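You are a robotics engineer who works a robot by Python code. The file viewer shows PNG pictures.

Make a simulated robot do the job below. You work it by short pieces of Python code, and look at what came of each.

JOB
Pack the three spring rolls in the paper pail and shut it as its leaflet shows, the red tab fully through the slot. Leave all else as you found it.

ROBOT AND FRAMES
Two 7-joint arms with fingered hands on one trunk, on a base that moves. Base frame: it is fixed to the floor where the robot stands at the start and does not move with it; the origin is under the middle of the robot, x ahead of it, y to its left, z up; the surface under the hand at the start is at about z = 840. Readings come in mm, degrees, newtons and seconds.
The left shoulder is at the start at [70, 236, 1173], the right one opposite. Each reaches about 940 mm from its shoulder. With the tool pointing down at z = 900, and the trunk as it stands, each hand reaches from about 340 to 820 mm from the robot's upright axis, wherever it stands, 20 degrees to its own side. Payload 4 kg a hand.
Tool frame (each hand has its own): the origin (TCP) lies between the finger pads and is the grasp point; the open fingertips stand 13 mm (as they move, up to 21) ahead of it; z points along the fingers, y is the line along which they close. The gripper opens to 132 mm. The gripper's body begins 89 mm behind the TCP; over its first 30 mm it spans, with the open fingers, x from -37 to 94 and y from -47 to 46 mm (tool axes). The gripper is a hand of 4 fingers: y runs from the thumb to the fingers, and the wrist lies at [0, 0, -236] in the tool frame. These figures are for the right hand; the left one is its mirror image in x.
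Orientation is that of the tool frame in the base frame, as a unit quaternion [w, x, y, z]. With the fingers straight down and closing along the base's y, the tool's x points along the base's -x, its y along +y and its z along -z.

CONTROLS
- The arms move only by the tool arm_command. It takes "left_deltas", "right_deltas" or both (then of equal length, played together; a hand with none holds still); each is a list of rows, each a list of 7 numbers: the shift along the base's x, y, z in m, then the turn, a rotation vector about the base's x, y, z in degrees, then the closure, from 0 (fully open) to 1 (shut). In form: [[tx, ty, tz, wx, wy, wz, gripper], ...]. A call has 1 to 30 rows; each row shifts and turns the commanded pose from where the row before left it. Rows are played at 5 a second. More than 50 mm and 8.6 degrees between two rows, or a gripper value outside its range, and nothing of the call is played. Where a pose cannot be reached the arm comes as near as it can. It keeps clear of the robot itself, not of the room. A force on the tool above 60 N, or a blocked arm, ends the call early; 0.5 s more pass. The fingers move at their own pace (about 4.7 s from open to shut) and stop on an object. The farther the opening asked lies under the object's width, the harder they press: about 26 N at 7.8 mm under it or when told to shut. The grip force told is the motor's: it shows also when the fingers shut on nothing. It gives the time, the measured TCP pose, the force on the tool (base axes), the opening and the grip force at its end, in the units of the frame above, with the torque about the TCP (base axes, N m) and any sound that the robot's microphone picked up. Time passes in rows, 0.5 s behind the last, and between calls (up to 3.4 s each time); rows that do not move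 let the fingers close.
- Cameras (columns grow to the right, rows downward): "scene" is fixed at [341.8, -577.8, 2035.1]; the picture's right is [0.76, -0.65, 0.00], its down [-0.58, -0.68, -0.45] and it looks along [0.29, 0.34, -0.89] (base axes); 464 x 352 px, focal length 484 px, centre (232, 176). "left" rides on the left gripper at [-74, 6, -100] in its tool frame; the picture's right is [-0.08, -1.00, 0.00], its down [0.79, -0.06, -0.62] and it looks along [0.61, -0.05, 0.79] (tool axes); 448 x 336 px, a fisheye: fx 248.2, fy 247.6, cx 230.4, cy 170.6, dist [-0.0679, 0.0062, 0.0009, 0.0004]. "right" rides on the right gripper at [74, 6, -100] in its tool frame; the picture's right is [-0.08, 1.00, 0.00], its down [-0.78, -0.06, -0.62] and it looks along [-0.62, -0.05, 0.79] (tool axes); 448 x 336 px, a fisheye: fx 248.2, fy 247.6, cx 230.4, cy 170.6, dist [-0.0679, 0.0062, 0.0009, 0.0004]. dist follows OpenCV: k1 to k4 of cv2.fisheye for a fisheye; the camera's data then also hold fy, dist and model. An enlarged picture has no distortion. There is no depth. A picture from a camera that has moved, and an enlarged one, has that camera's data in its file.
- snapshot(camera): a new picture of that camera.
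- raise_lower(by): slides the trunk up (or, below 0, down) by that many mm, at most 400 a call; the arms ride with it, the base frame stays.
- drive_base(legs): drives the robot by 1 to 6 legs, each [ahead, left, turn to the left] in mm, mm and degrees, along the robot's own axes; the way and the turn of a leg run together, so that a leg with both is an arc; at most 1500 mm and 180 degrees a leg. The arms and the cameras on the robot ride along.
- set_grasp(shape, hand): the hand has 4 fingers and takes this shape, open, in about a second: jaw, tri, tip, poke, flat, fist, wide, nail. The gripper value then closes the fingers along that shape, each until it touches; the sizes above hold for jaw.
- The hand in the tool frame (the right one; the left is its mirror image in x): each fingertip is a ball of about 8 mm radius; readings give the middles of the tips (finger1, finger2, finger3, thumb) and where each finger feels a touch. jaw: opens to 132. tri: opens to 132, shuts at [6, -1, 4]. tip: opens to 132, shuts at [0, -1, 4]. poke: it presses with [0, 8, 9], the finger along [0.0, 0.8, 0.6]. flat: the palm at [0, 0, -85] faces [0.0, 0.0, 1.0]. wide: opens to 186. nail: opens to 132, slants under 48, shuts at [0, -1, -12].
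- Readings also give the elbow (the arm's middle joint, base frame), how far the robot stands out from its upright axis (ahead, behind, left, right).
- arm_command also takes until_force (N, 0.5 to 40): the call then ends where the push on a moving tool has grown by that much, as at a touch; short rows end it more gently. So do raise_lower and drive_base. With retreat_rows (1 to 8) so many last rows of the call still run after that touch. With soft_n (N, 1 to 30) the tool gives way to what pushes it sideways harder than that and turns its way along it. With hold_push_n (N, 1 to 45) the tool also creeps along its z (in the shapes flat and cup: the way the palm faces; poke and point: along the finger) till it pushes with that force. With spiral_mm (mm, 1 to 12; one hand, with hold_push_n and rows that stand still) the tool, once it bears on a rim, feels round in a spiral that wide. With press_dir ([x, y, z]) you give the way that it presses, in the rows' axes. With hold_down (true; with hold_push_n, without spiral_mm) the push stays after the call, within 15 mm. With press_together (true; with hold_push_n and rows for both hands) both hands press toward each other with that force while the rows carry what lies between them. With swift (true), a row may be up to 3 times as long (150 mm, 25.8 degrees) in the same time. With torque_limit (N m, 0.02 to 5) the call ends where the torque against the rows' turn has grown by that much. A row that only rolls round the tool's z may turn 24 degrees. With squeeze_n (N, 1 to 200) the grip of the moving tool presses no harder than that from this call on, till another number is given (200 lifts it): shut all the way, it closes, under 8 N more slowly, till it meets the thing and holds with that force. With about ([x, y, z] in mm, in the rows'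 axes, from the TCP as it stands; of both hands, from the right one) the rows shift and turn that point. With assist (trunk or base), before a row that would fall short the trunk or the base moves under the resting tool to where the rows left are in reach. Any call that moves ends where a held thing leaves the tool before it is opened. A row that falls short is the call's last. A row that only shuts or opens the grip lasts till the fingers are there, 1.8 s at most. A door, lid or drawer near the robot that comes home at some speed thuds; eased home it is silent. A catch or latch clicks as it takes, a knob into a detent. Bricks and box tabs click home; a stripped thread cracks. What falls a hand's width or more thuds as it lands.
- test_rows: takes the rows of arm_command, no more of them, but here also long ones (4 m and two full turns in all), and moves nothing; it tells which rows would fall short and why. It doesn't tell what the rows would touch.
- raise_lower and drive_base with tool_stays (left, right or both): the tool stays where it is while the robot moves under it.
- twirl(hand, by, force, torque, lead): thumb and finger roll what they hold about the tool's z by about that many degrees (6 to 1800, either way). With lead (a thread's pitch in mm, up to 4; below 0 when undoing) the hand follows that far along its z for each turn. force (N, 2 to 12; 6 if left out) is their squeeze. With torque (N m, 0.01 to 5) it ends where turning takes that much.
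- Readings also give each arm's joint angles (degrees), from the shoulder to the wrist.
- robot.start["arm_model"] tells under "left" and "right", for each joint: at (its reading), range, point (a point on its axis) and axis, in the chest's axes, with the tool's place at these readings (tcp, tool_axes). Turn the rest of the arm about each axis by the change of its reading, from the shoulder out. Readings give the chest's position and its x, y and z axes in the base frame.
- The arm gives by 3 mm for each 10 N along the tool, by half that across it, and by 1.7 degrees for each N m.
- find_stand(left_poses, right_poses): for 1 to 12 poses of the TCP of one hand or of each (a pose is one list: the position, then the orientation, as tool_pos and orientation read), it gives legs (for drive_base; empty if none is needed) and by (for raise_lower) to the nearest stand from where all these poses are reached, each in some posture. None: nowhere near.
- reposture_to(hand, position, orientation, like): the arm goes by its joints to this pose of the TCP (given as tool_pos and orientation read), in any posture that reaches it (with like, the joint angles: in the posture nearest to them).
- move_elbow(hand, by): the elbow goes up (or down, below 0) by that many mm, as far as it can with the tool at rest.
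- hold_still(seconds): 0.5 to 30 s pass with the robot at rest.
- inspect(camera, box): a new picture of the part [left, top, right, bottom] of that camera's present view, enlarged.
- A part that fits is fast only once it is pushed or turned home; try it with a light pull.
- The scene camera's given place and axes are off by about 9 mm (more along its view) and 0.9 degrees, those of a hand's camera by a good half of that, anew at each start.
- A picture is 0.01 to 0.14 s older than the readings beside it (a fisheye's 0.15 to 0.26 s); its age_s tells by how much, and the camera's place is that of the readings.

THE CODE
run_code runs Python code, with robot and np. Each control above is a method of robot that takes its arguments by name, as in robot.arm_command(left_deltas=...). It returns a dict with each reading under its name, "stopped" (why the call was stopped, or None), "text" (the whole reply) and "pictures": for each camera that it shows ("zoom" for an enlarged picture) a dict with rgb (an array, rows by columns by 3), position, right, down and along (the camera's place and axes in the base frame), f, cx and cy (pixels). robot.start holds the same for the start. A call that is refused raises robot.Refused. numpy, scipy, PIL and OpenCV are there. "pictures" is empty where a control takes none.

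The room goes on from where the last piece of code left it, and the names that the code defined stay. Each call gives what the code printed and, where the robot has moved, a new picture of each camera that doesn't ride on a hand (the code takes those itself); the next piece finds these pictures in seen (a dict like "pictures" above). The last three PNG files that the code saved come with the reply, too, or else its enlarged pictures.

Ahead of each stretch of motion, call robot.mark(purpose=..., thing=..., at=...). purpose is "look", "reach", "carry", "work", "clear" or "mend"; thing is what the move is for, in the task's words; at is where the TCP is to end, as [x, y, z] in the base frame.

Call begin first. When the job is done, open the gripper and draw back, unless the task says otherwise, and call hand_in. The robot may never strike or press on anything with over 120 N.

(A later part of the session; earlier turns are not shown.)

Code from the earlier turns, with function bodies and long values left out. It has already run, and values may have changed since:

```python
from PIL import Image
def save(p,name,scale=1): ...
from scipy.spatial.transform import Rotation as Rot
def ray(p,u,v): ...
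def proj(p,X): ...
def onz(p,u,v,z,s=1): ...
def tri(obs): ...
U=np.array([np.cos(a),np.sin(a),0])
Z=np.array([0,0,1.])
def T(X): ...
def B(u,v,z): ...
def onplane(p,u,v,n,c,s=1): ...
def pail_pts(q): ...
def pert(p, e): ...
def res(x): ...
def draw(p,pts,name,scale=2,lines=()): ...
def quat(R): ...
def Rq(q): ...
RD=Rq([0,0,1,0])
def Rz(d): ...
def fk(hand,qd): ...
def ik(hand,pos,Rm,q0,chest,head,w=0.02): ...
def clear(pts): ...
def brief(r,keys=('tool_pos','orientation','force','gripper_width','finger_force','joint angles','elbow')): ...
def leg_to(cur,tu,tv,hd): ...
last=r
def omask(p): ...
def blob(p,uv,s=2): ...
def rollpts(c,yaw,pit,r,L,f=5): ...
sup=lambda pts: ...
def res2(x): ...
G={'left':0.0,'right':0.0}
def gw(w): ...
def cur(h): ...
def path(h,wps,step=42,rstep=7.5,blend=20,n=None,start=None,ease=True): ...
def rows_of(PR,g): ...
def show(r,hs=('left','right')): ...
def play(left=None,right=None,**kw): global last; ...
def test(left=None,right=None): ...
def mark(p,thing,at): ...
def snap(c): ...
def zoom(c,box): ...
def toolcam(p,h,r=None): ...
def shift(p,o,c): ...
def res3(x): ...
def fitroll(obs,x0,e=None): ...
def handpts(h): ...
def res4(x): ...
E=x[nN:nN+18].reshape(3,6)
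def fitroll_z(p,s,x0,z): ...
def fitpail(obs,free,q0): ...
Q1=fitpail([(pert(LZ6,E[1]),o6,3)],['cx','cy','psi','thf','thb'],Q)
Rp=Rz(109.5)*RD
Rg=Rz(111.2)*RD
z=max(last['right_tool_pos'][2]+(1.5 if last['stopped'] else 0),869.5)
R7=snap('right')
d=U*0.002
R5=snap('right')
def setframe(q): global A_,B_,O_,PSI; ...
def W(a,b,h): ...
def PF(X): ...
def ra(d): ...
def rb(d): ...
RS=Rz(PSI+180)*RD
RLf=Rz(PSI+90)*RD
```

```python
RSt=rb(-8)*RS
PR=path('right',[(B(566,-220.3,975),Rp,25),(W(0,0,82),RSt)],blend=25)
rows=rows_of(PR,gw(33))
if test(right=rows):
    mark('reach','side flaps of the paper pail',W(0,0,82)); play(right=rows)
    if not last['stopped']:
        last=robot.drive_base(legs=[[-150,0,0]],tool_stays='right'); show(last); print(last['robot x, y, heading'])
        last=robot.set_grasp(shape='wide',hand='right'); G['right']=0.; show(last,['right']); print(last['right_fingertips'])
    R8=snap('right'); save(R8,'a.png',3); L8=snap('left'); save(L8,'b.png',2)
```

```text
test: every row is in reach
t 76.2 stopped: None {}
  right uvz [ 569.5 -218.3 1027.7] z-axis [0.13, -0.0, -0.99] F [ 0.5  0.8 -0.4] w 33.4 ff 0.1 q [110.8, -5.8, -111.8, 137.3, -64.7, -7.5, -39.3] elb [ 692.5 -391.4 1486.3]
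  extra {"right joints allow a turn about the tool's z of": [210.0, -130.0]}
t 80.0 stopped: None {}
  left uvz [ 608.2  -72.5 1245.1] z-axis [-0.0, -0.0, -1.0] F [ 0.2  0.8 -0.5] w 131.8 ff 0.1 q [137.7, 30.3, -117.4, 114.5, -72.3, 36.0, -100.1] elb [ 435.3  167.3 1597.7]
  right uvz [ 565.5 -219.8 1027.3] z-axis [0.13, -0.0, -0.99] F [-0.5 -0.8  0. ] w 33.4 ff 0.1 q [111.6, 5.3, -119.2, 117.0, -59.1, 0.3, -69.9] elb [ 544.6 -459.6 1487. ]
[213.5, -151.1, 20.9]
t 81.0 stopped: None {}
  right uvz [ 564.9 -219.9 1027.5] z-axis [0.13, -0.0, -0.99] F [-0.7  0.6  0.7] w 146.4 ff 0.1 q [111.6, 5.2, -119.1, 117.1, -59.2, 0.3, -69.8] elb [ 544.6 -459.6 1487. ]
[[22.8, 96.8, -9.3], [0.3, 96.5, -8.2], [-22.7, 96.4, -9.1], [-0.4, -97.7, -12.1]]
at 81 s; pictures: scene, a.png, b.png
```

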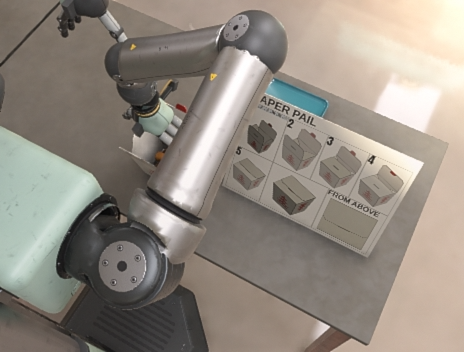

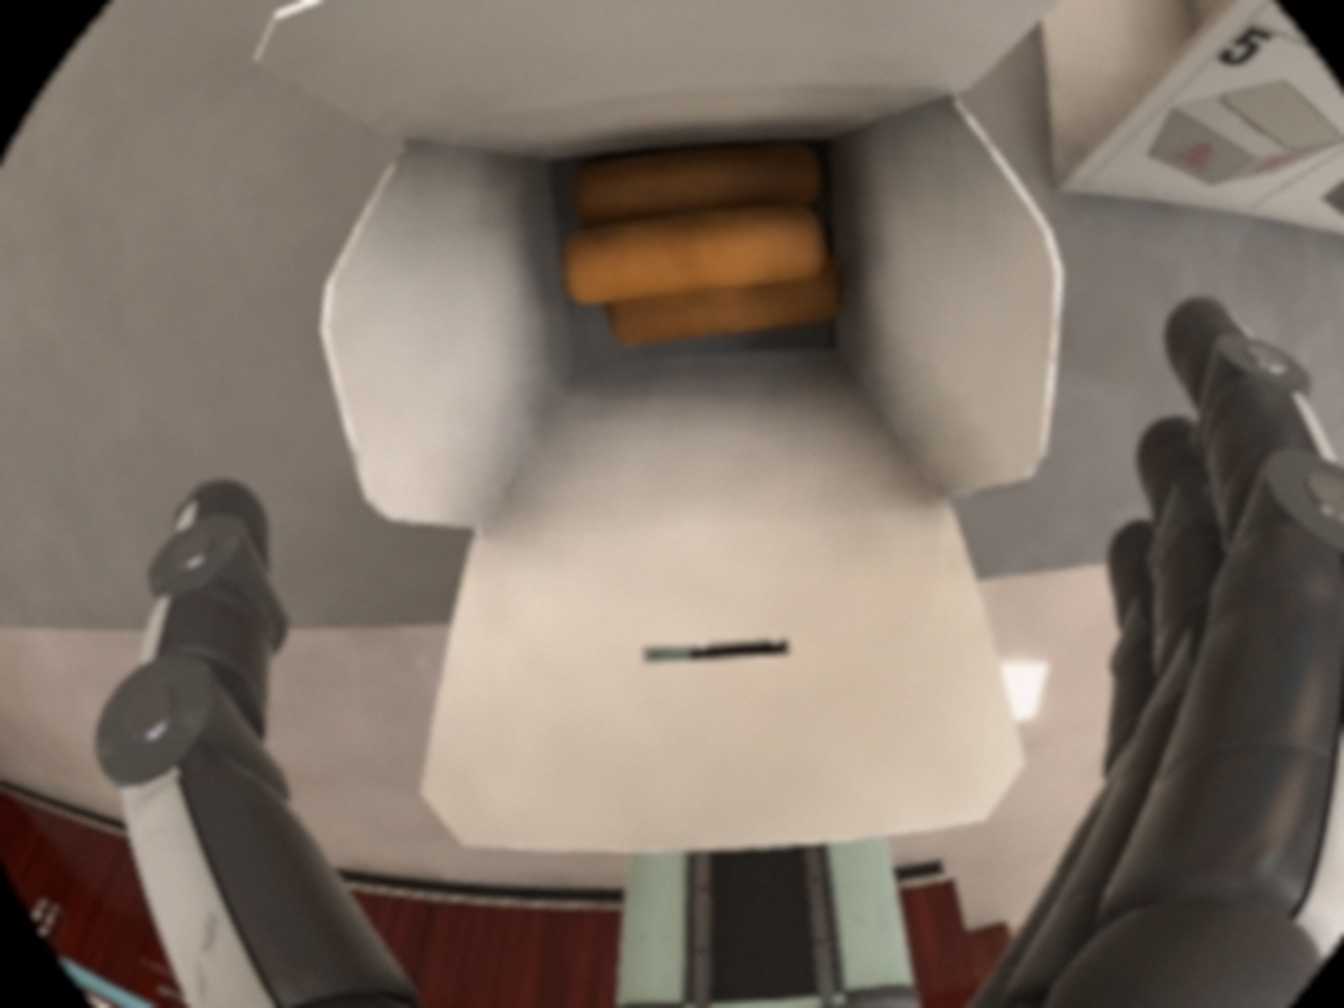

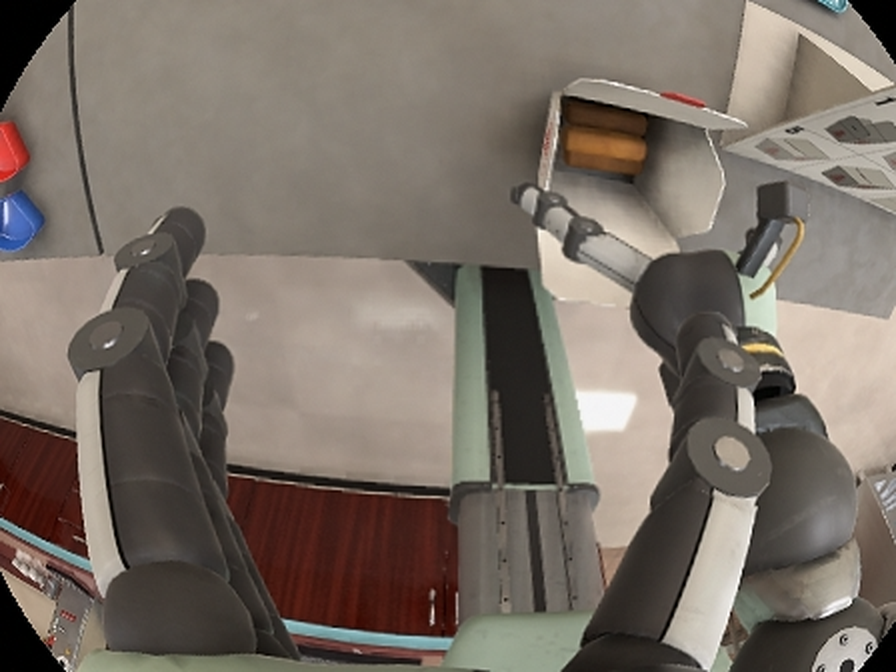

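```python
LZ8=zoom('left',[262,28,382,160]); save(LZ8,'a.png',3)
oR8=dict(blol=(258,57),bhil=(277,14),Tbl=(407,143),Tbr=(954,94),Tfl=(476,528),Tfr=(947,499),flol=(421,794),fhil=(463,844),fhir=(985,820),flor=(1024,764),slotl=(645,656),slotr=(788,647),sllob=(331,281),slhib=(325,323),slhif=(365,494),sllof=(389,518),srlob=(1046,229),srhib=(1060,272),srhif=(1046,453),srlof=(1030,477))
Q2=fitpail([(pert(R8,E[2]),oR8,3)],['cx','cy','psi','z0','thf','thb','thl','thr'],Q1)
```

```text
{'cx': 609.6, 'cy': -1.2, 'psi': 19.2, 'z0': 840.5, 'thf': 17.6, 'thb': 17.4, 'thl': 6.4, 'thr': 7.2} uv [ 568.5 -220.     0. ] rms 0.92 max 2.6
at 81 s; pictures: a.png
```

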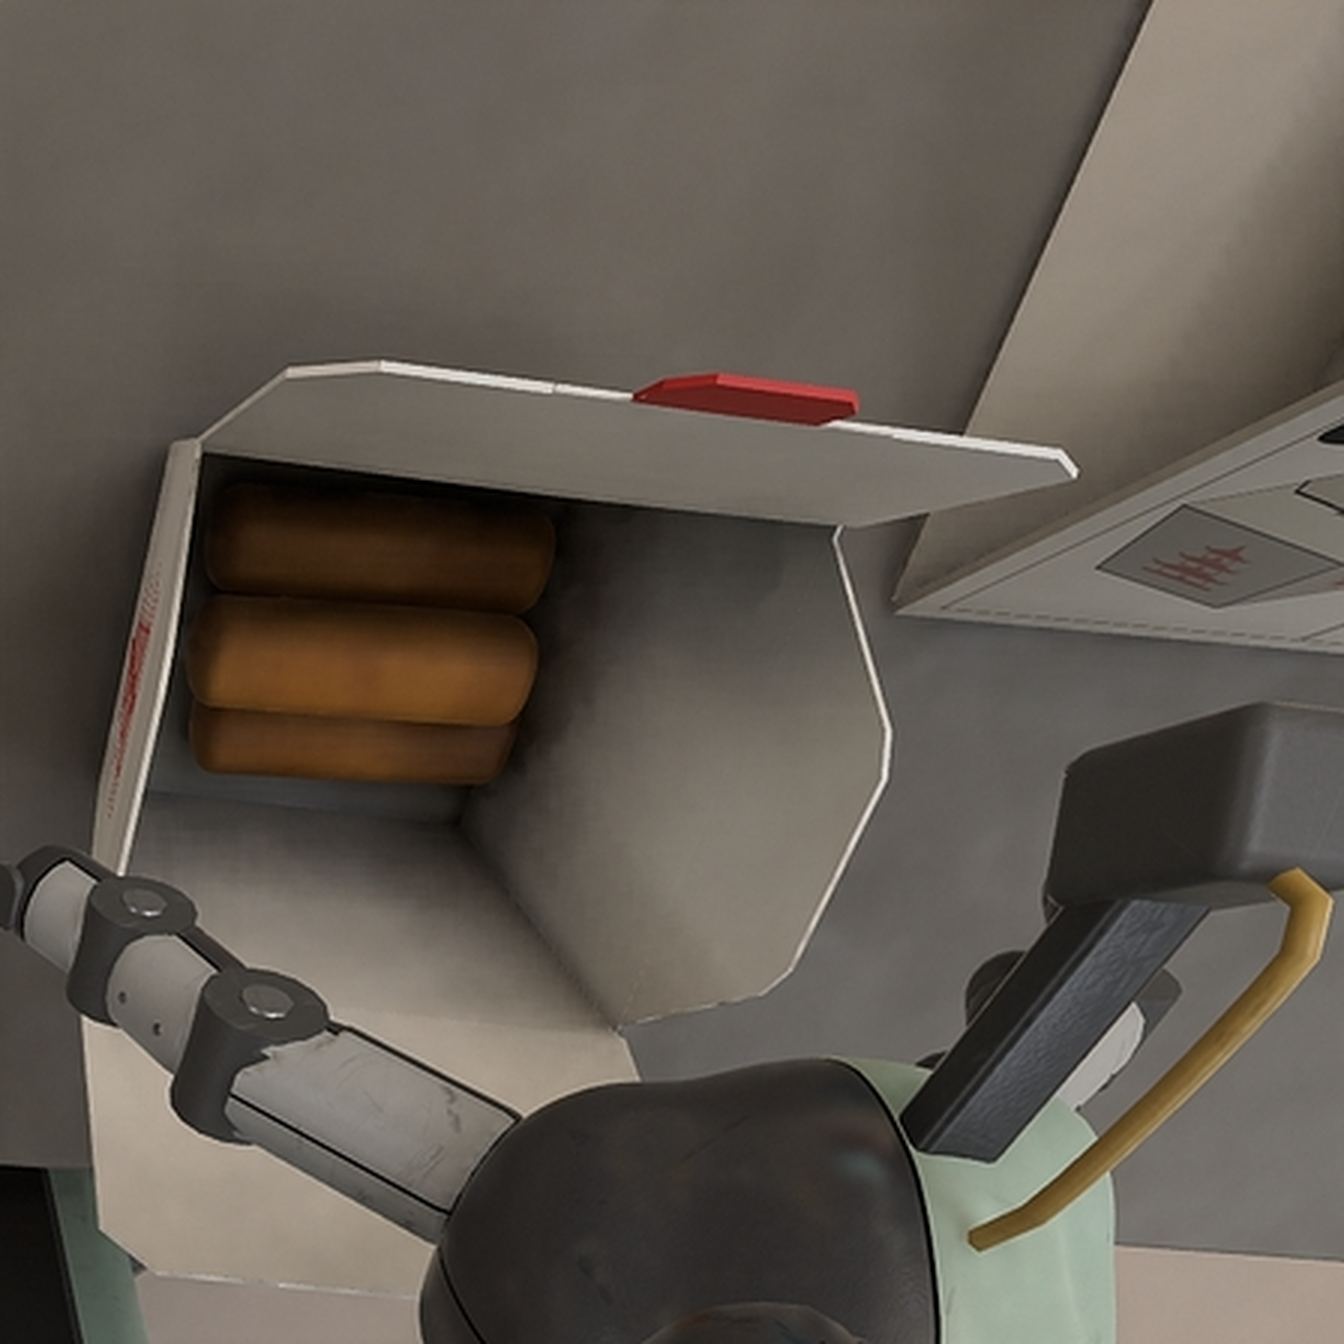

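```python
setframe(Q2); RS=Rz(PSI+180)*RD; RLf=Rz(PSI+90)*RD; RSt=rb(-8)*RS
def tips(h): t,R=cur(h); return np.array([PF(t+R.apply(x)) for x in last[h+'_fingertips']])
RLs=ra(-35)*RLf
PL=path('left',[(W(-5,175,85),RLs)]); n=len(PL[0])-1
PR=path('right',[(W(0,0,24),RSt)],n=n)
rl,rr=rows_of(PL,0.0),rows_of(PR,0.1)
if test(left=rl,right=rr):
    mark('reach','side flaps of the paper pail',W(0,0,24)); play(left=rl,right=rr); print(last['right_fingertips'],tips('right'))
    R9=snap('right'); save(R9,'a.png',2); L9=snap('left'); save(L9,'b.png',3)
```

```text
test: every row is in reach
t 85.2 stopped: None {}
  left uvz [ 567.6  -47.  1033.9] z-axis [-0.01, -0.58, -0.82] F [-0.8  0.4 -0.2] w 131.8 ff 0.1 q [102.0, 66.3, -121.0, 122.3, -42.2, 15.0, -35.8] elb [ 381.   323.9 1391. ]
  right uvz [ 570.4 -219.8  970.6] z-axis [0.14, -0.01, -0.99] F [ 0.4  0.3 -0.1] w 167.1 ff 0.1 q [104.8, 2.9, -123.9, 112.7, -56.6, -6.1, -72.2] elb [ 555.2 -444.5 1448.6]
  extra {"left joints allow a turn about the tool's z of": [140.0, -210.0], "right joints allow a turn about the tool's z of": [250.0, -110.0]}
[[23.0, 92.6, -6.4], [0.4, 92.8, -7.2], [-22.9, 90.5, -6.2], [0.5, -93.1, -8.1]] [[ 23.7 -92.3  33.9]
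 [  1.2 -92.5  31.5]
 [-21.7 -90.2  27.2]
 [  1.4  93.4  32.1]]
at 85 s; pictures: scene, a.png, b.png
```

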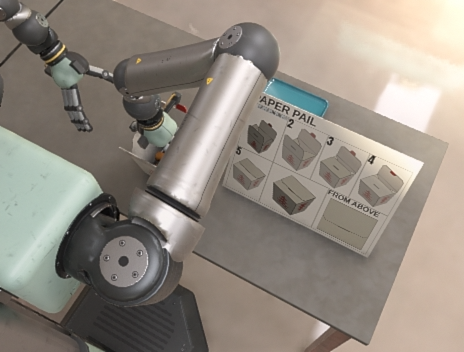

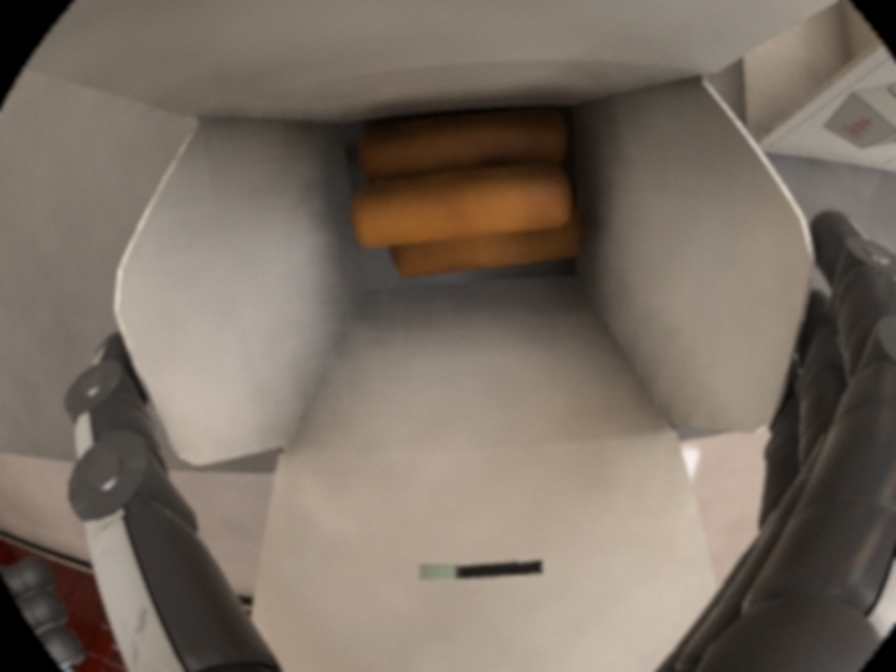

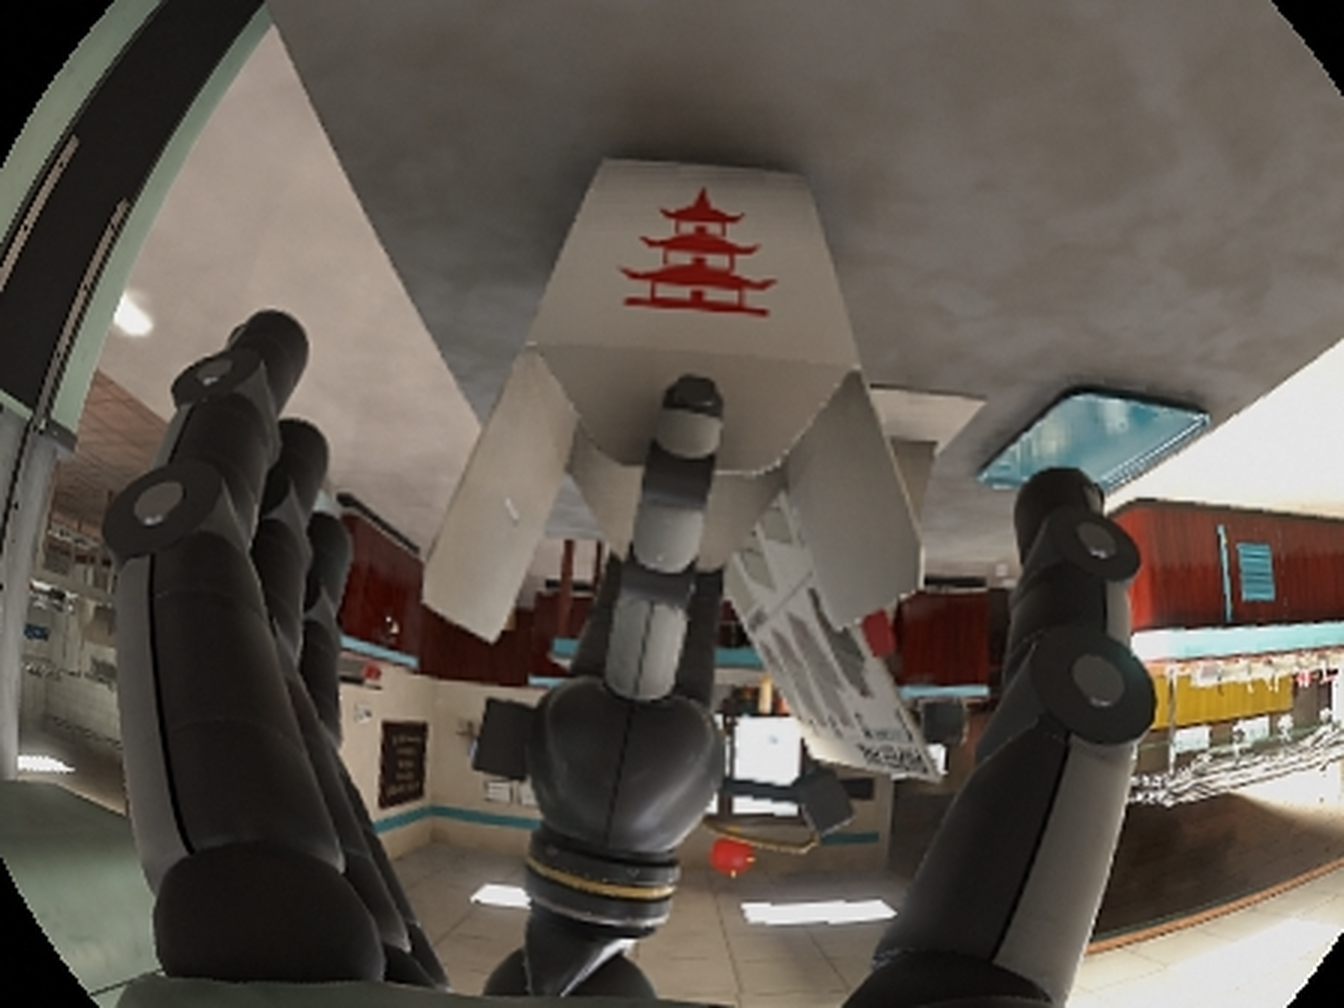

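```python
mark('work','side flaps of the paper pail',W(0,0,8))
gs=np.linspace(0.1,0.47,10)[1:]
play(right=[[0,0,.001,0,0,0,float(g)] for g in gs]); print(last['right_fingertips'],tips('right'))
def flip(p,name,s=2):
    im=Image.fromarray(p['rgb'].astype(np.uint8)); im.resize((im.width*s,im.height*s),Image.LANCZOS).rotate(180).save(name)
R9=snap('right'); save(R9,'a.png',2); L9=snap('left'); flip(L9,'b.png',2)
```

```text
t 87.5 stopped: None {'right_touch': [[23.1, 61.8, 9.2], None, None, [-1.1, -65.0, -11.6]]}
  right uvz [ 569.4 -219.7  979.2] z-axis [0.14, -0.0, -0.99] F [-1.1 -0.3  0.7] w 136.7 ff 7.8 q [105.8, 3.3, -123.1, 113.4, -57.2, -5.3, -71.9] elb [ 556.  -449.9 1456.4]
  extra {'right_touch': [[23.1, 61.8, 9.2], None, None, [-1.1, -65.0, -11.6]], "right joints allow a turn about the tool's z of": [250.0, -110.0]}
[[23.0, 69.1, 5.8], [0.5, 72.2, 7.1], [-23.0, 78.1, 1.6], [0.0, -77.0, 1.8]] [[ 24.4 -68.7  30.3]
 [  2.3 -71.8  25.8]
 [-21.7 -77.7  27.9]
 [  1.3  77.4  31. ]]
at 88 s; pictures: scene, a.png, b.png
```

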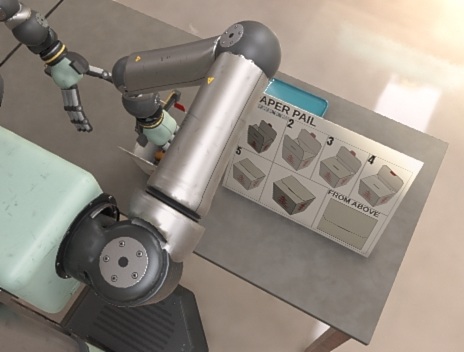

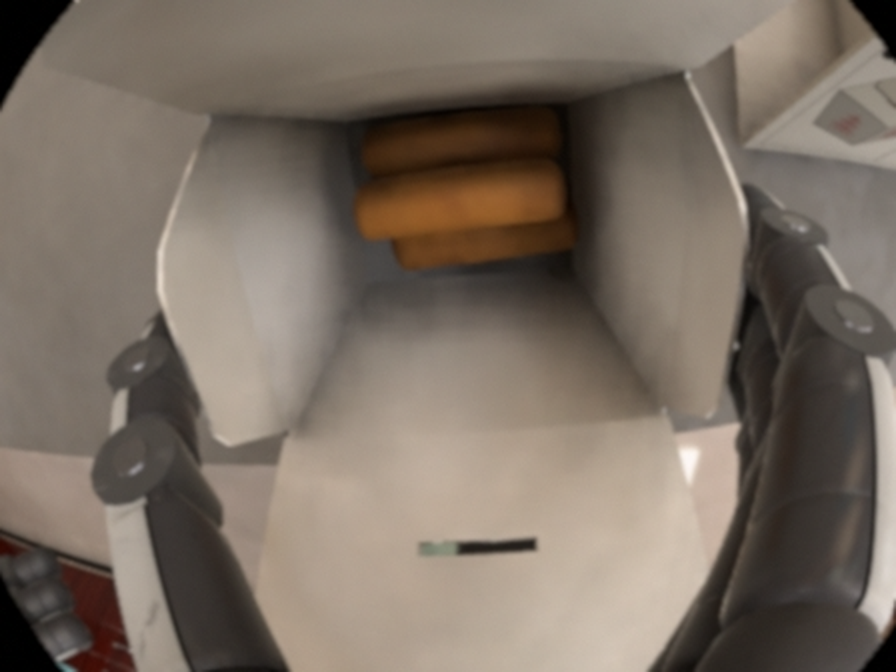

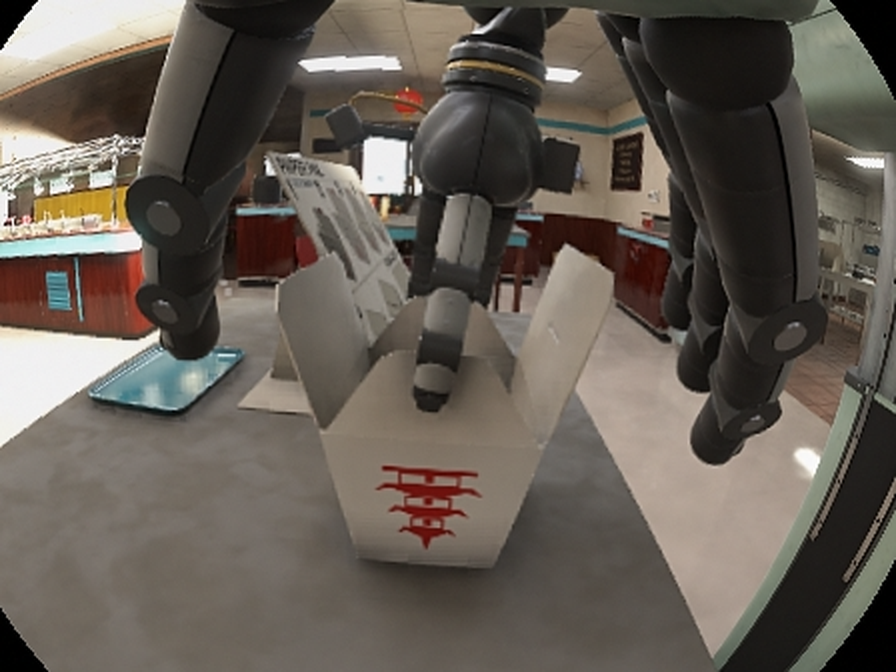

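```python
play(right=[[0,0,.001,0,0,0,0.47]]*3+[[0,0,0,0,0,0,0.47]]*2,squeeze_n=200); print(last['right_fingertips'],tips('right'))
R9=snap('right'); save(R9,'a.png',2); L9=snap('left'); flip(L9,'b.png',2)
```

```text
t 90.5 stopped: None {'right_touch': [[21.5, 43.9, 9.8], None, None, [-1.2, -50.8, 8.9]]}
  right uvz [ 569.9 -220.5  982.7] z-axis [0.14, -0.0, -0.99] F [0.4 0.5 0. ] w 95.1 ff 5.5 q [106.1, 3.4, -122.9, 113.6, -57.4, -5.1, -71.8] elb [ 553.  -448.1 1454. ]
  extra {'left_mean force': [0.06, -0.09, 0.56], 'right_mean force': [-0.27, -0.19, -0.06], 'right_touch': [[21.5, 43.9, 9.8], None, None, [-1.2, -50.8, 8.9]], "right joints allow a turn about the tool's z of": [250.0, -110.0]}
[[22.8, 49.0, 5.3], [0.1, 53.4, 6.0], [-23.6, 57.8, 6.2], [0.1, -58.3, 4.5]] [[ 24.7 -49.5  34.3]
 [  2.4 -53.8  30.3]
 [-21.1 -58.2  26.8]
 [  2.3  57.9  31.9]]
at 91 s; pictures: scene, a.png, b.png
```

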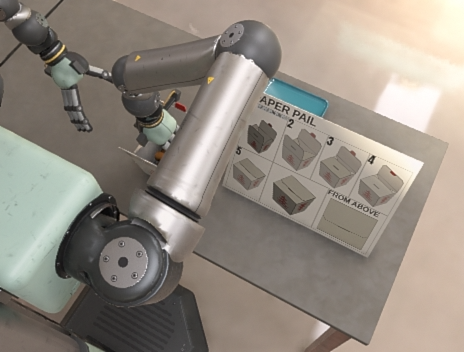

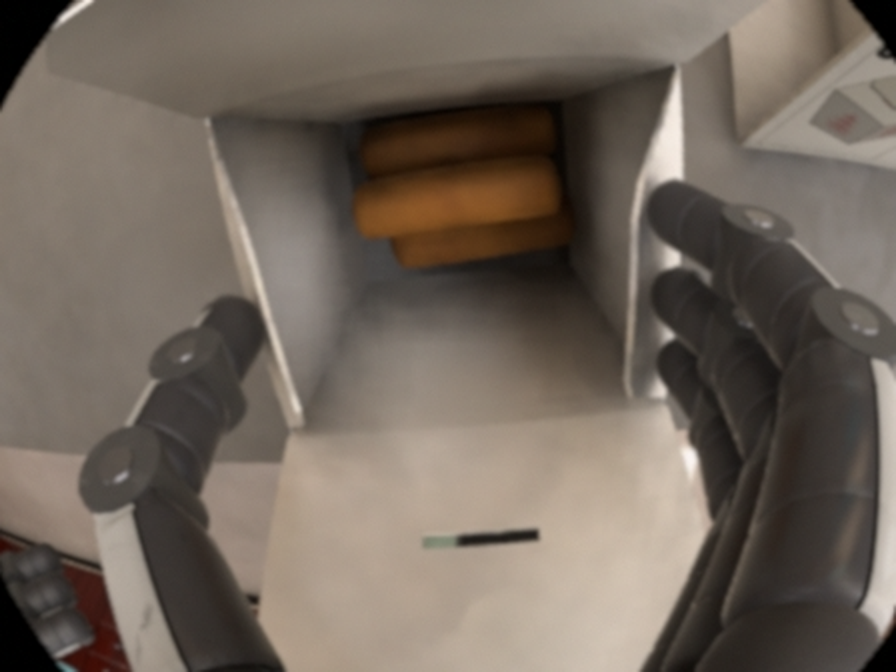

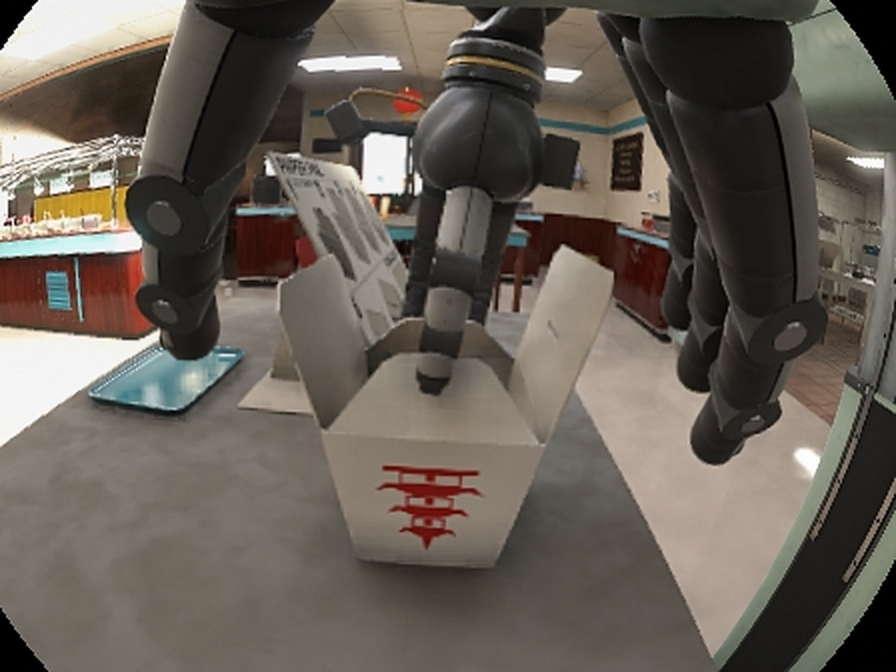

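```python
PR=path('right',[(W(0.5,0,32),RSt),(W(0,0,9.5),ra(-3)*RSt)],step=4,blend=3,n=10)
gs=np.minimum(0.47+0.035*np.arange(1,11),0.62)
play(right=rows_of(PR,gs),until_force=8); print(last['right_fingertips'],tips('right'))
R9=snap('right'); save(R9,'a.png',2); L9=zoom('left',[130,40,330,230]); flip(L9,'b.png',2)
```

```text
t 93.4 stopped: None {'right_touch': [None, None, [-28.2, 40.4, 14.1], [-6.8, -42.6, 13.8]]}
  right uvz [ 568.5 -219.2  957.6] z-axis [0.13, -0.06, -0.99] F [0.2 0.5 1.5] w 61.0 ff 1.9 q [103.1, -0.3, -124.7, 109.5, -58.4, -5.1, -72.0] elb [ 553.7 -425.3 1439. ]
  extra {'right_touch': [None, None, [-28.2, 40.4, 14.1], [-6.8, -42.6, 13.8]], "right joints allow a turn about the tool's z of": [250.0, -110.0]}
[[22.6, 39.6, 4.9], [-0.1, 40.6, 5.1], [-22.9, 39.8, 5.3], [0.3, -38.5, 4.1]] [[ 23.1 -38.8  11.4]
 [  0.7 -40.    8.2]
 [-21.9 -39.4   4.9]
 [  0.8  39.1   5.2]]
at 94 s; pictures: scene, a.png, b.png
```

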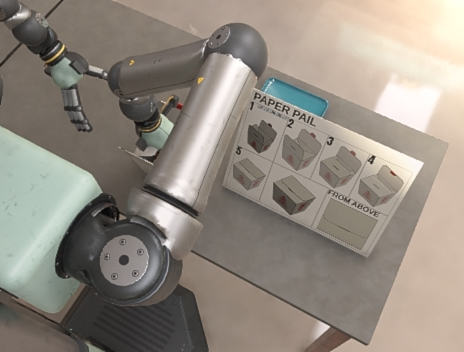

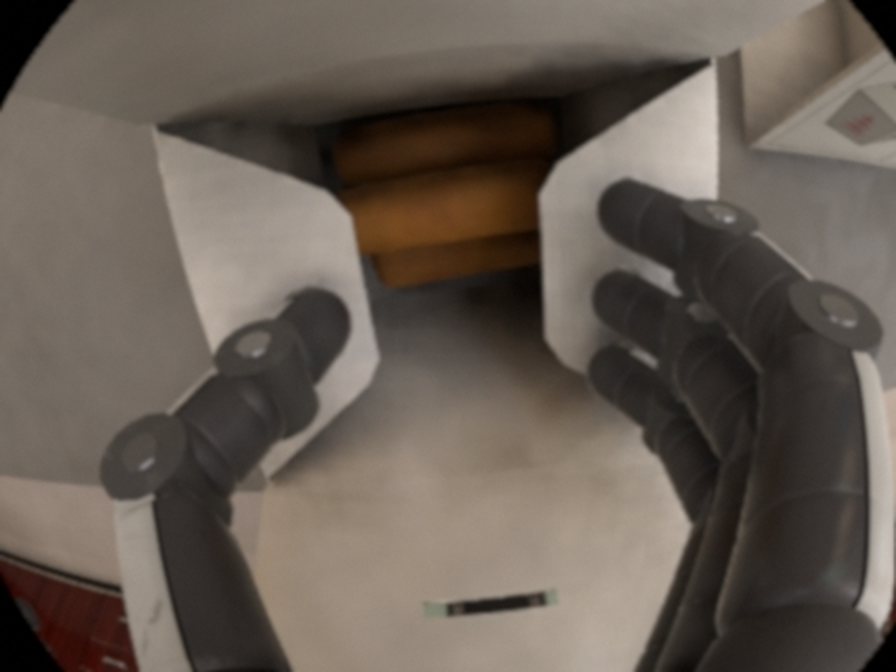

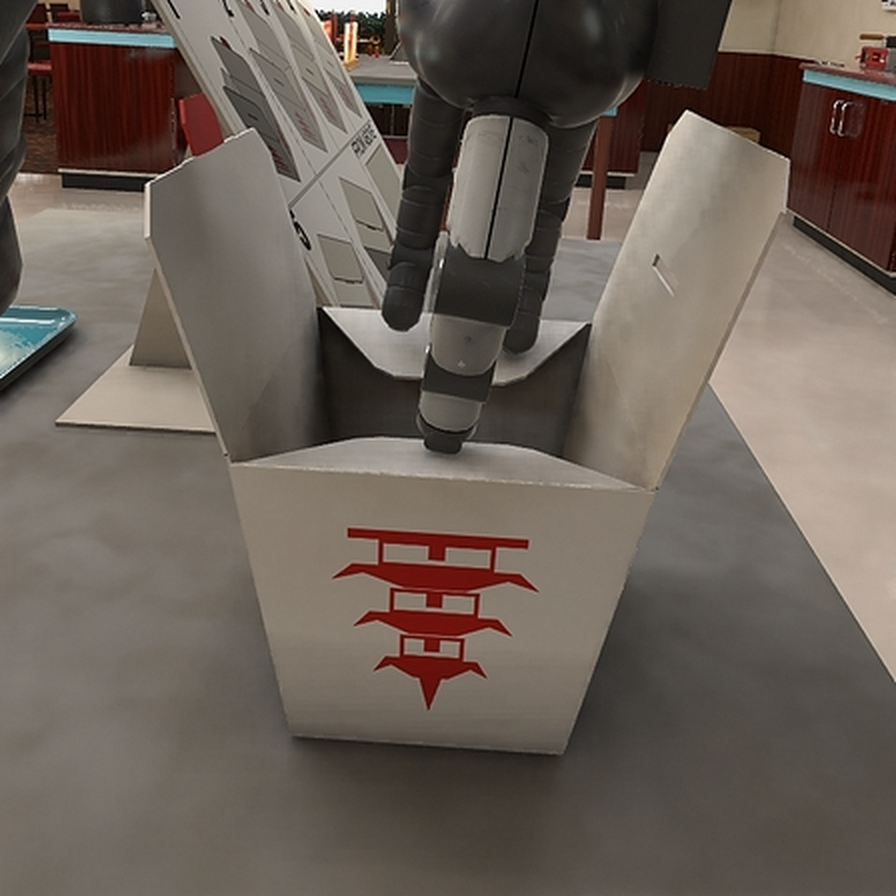

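```python
def unflip(o,p,s): H_,W_=p['rgb'].shape[:2]; return {k:(W_*s-u,H_*s-v) for k,(u,v) in o.items()}
oL9=unflip(dict(Bbl=(290,735),Bfl=(564,753),Tbl=(229,460),Tfl=(657,488),Tbr=(318,306),Tfr=(591,321),blol=(146,238),bhil=(146,183),bhir=(252,128),flol=(785,211),fhil=(790,159),fhir=(688,111),sllob=(356,439),sllof=(523,447),srlob=(384,372),srlof=(522,380)),L9,2)
oR9=dict(Tbl=(156,125),Tbr=(714,60),Tfl=(267,480),sllob=(327,189),slhib=(351,216),slhif=(379,357),sllof=(369,383),srlob=(558,162),srhib=(539,194),srhif=(545,340),srlof=(562,362),slotl=(425,610),slotr=(556,597))
Q3=fitpail([(pert(R9,E[2]),oR9,2)],['cx','cy','psi','z0','thf','thl','thr'],Q2)
Q3=fitpail([(pert(L9,E[1]),oL9,2)],['cx','cy','psi','z0','thf','thb','thl','thr'],Q2)
keep=[(L9,oL9,2),(R9,oR9,2)]
mark('clear','side flaps of the paper pail',W(0,0,45))
play(right=rows_of(path('right',[(W(0,0,45),RSt)],step=25),0.62)); print(last['right_fingertips'],tips('right'))
R10=snap('right'); save(R10,'a.png',2); L10=zoom('left',[130,40,330,230]); flip(L10,'b.png',3)
```

```text
{'cx': 610.3, 'cy': 0.8, 'psi': 20.7, 'z0': 839.7, 'thf': 24.1, 'thl': -102.1, 'thr': -101.1} uv [ 569.8 -218.4    0. ] rms 2.27 max 4.8
{'cx': 610.4, 'cy': -1.1, 'psi': 21.3, 'z0': 841.7, 'thf': 16.0, 'thb': 18.6, 'thl': 49.6, 'thr': -109.4} uv [ 569.3 -220.3    0. ] rms 5.0 max 22.2
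t 95.0 stopped: stopped in row 4 (right hand): the held thing left the tool; the commanded pose is now the measured one {}
  right uvz [ 566.  -220.9  989.3] z-axis [0.14, -0.0, -0.99] F [0.4 0.1 0.5] w 69.4 ff 0.1 q [107.4, 3.7, -122.5, 114.6, -57.3, -4.1, -71.2] elb [ 552.2 -450.7 1463.7]
  extra {"right joints allow a turn about the tool's z of": [250.0, -110.0], 'stopped in row 4 (right hand)': 'the held thing left the tool; the commanded pose is now the measured one'}
[[23.0, 43.2, 4.7], [0.0, 42.0, 5.3], [-22.3, 43.0, 5.2], [-0.4, -43.4, 4.1]] [[ 21.  -44.2  41.4]
 [ -1.7 -43.   37.6]
 [-23.8 -43.9  34.6]
 [ -2.2  42.4  38.8]]
at 95 s; pictures: scene, a.png, b.png
```

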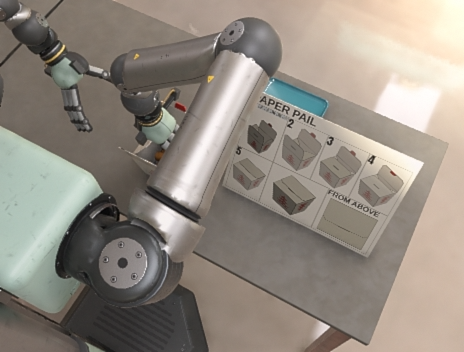

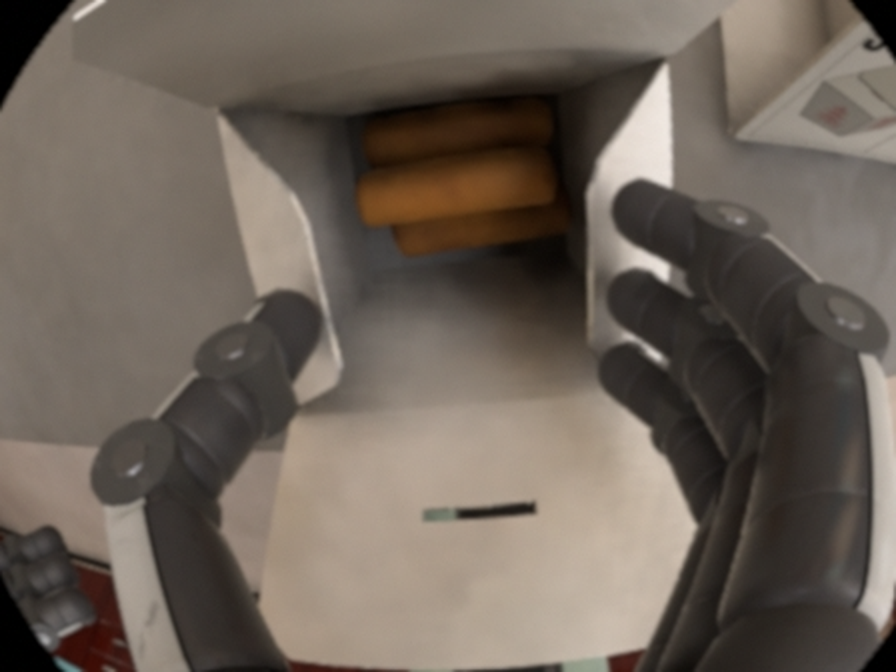

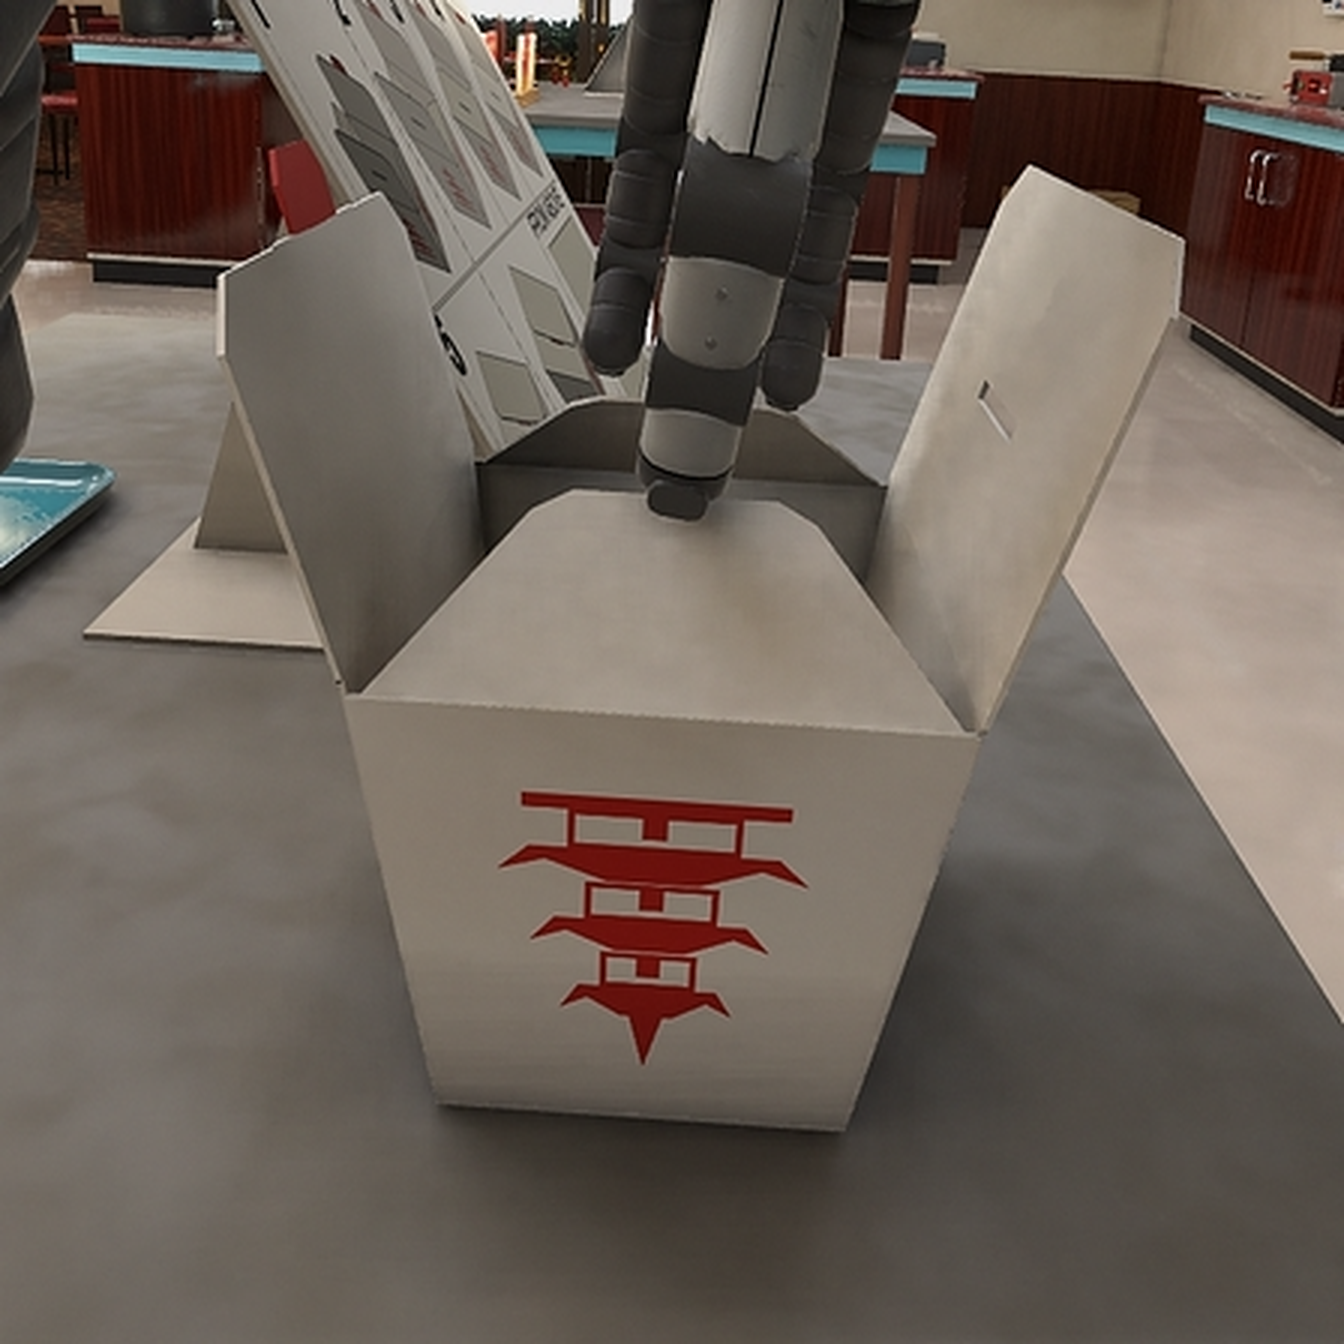

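```python
oL10=unflip(dict(Bbl=(436,1102),Bfl=(846,1128),Tbl=(341,688),Tfl=(985,733),Tbr=(477,460),Tfr=(887,484),blol=(220,355),bhil=(219,274),bhir=(378,192),flol=(1178,317),fhil=(1185,239),fhir=(1031,165),sllob=(533,507),slhib=(575,489),slhif=(777,503),sllof=(819,526),srlob=(566,407),srhib=(598,398),srlof=(798,417),tab0r=(335,212),tab2l=(268,150),tab2r=(303,139),slotl=(1010,435),slotr=(982,388)),L10,3)
q=dict(Q2); q.update(thl=-55,thr=-55)
Q4=fitpail([(pert(L10,E[1]),oL10,3)],['cx','cy','psi','z0','thf','thb','thl','thr'],q)
oR10=dict(Tbl=(219,110),Tbr=(667,62),sllob=(292,193),slhib=(308,230),slhif=(342,364),sllof=(337,382),srlob=(597,160),srhib=(587,193),srhif=(589,335),slotl=(423,516),slotr=(536,508),blol=(75,62),bhil=(74,19))
Q5=fitpail([(pert(R10,E[2]),oR10,2)],['cx','cy','psi','z0','thl','thr'],q)
keep+=[(L10,oL10,3),(R10,oR10,2)]
Lf=zoom('left',[180,170,320,310]); flip(Lf,'a.png',2)
```

```text
{'cx': 611.0, 'cy': -0.6, 'psi': 21.3, 'z0': 841.8, 'thf': 16.2, 'thb': 18.0, 'thl': -47.7, 'thr': -50.5} uv [ 570.  -220.1    0. ] rms 0.89 max 2.1
{'cx': 610.4, 'cy': -0.5, 'psi': 21.0, 'z0': 840.0, 'thl': -51.4, 'thr': -51.9} uv [ 569.5 -219.8    0. ] rms 1.19 max 3.4
at 95 s; pictures: a.png
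```

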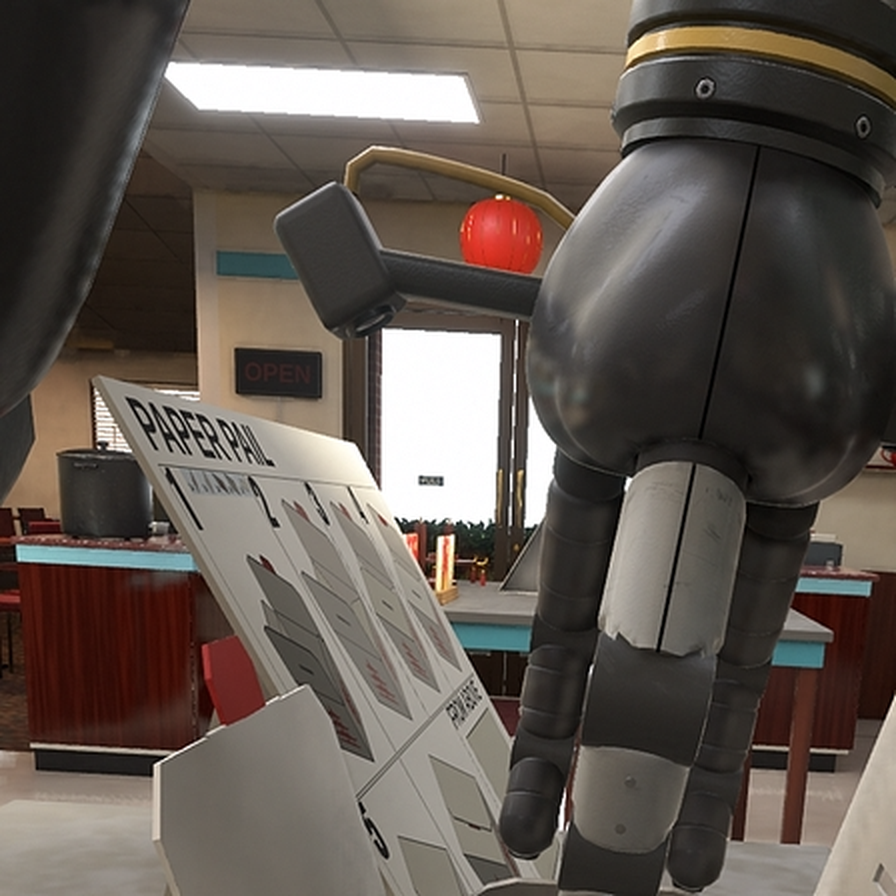

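```python
Q6=dict(Q4); Q6.update(cx=610.6,cy=-0.5,psi=21.1,z0=840.5); setframe(Q6); RS=Rz(PSI+180)*RD; RLf=Rz(PSI+90)*RD; RSt=rb(-8)*RS; RLs=ra(-35)*RLf
mark('work','side flaps of the paper pail',W(2,0,-16))
PR=path('right',[(W(2,0,-16),ra(-2.5)*RSt)],n=13,ease=False)
hs=np.array([PF(p)[2] for p in PR[0][1:]]); gs=np.interp(-hs,[-15,0],[0.62,0.66])
play(right=rows_of(PR,gs),until_force=8); print(last['right_fingertips'],tips('right'))
R11=snap('right'); save(R11,'a.png',2); L11=zoom('left',[130,70,330,270]); flip(L11,'b.png',2)
```

```text
t 98.1 stopped: None {'right_touch': [None, None, [-28.2, 45.5, 7.4], [-6.2, -42.2, 13.9]]}
  right uvz [ 573.1 -220.3  931.3] z-axis [0.14, -0.04, -0.99] F [-0.6  0.8  1.2] w 59.4 ff 0.8 q [100.6, -0.6, -127.3, 107.3, -55.6, -7.5, -75.8] elb [ 560.9 -426.9 1422.1]
  extra {'right_touch': [None, None, [-28.2, 45.5, 7.4], [-6.2, -42.2, 13.9]], "right joints allow a turn about the tool's z of": [260.0, -100.0]}
[[23.1, 38.3, 5.4], [-0.9, 38.6, 4.8], [-23.8, 38.1, 5.8], [-0.7, -38.3, 2.9]] [[ 27.1 -38.8 -15.7]
 [  3.2 -39.2 -18.4]
 [-19.3 -38.9 -22.5]
 [  3.2  37.7 -19.7]]
at 98 s; pictures: scene, a.png, b.png
```

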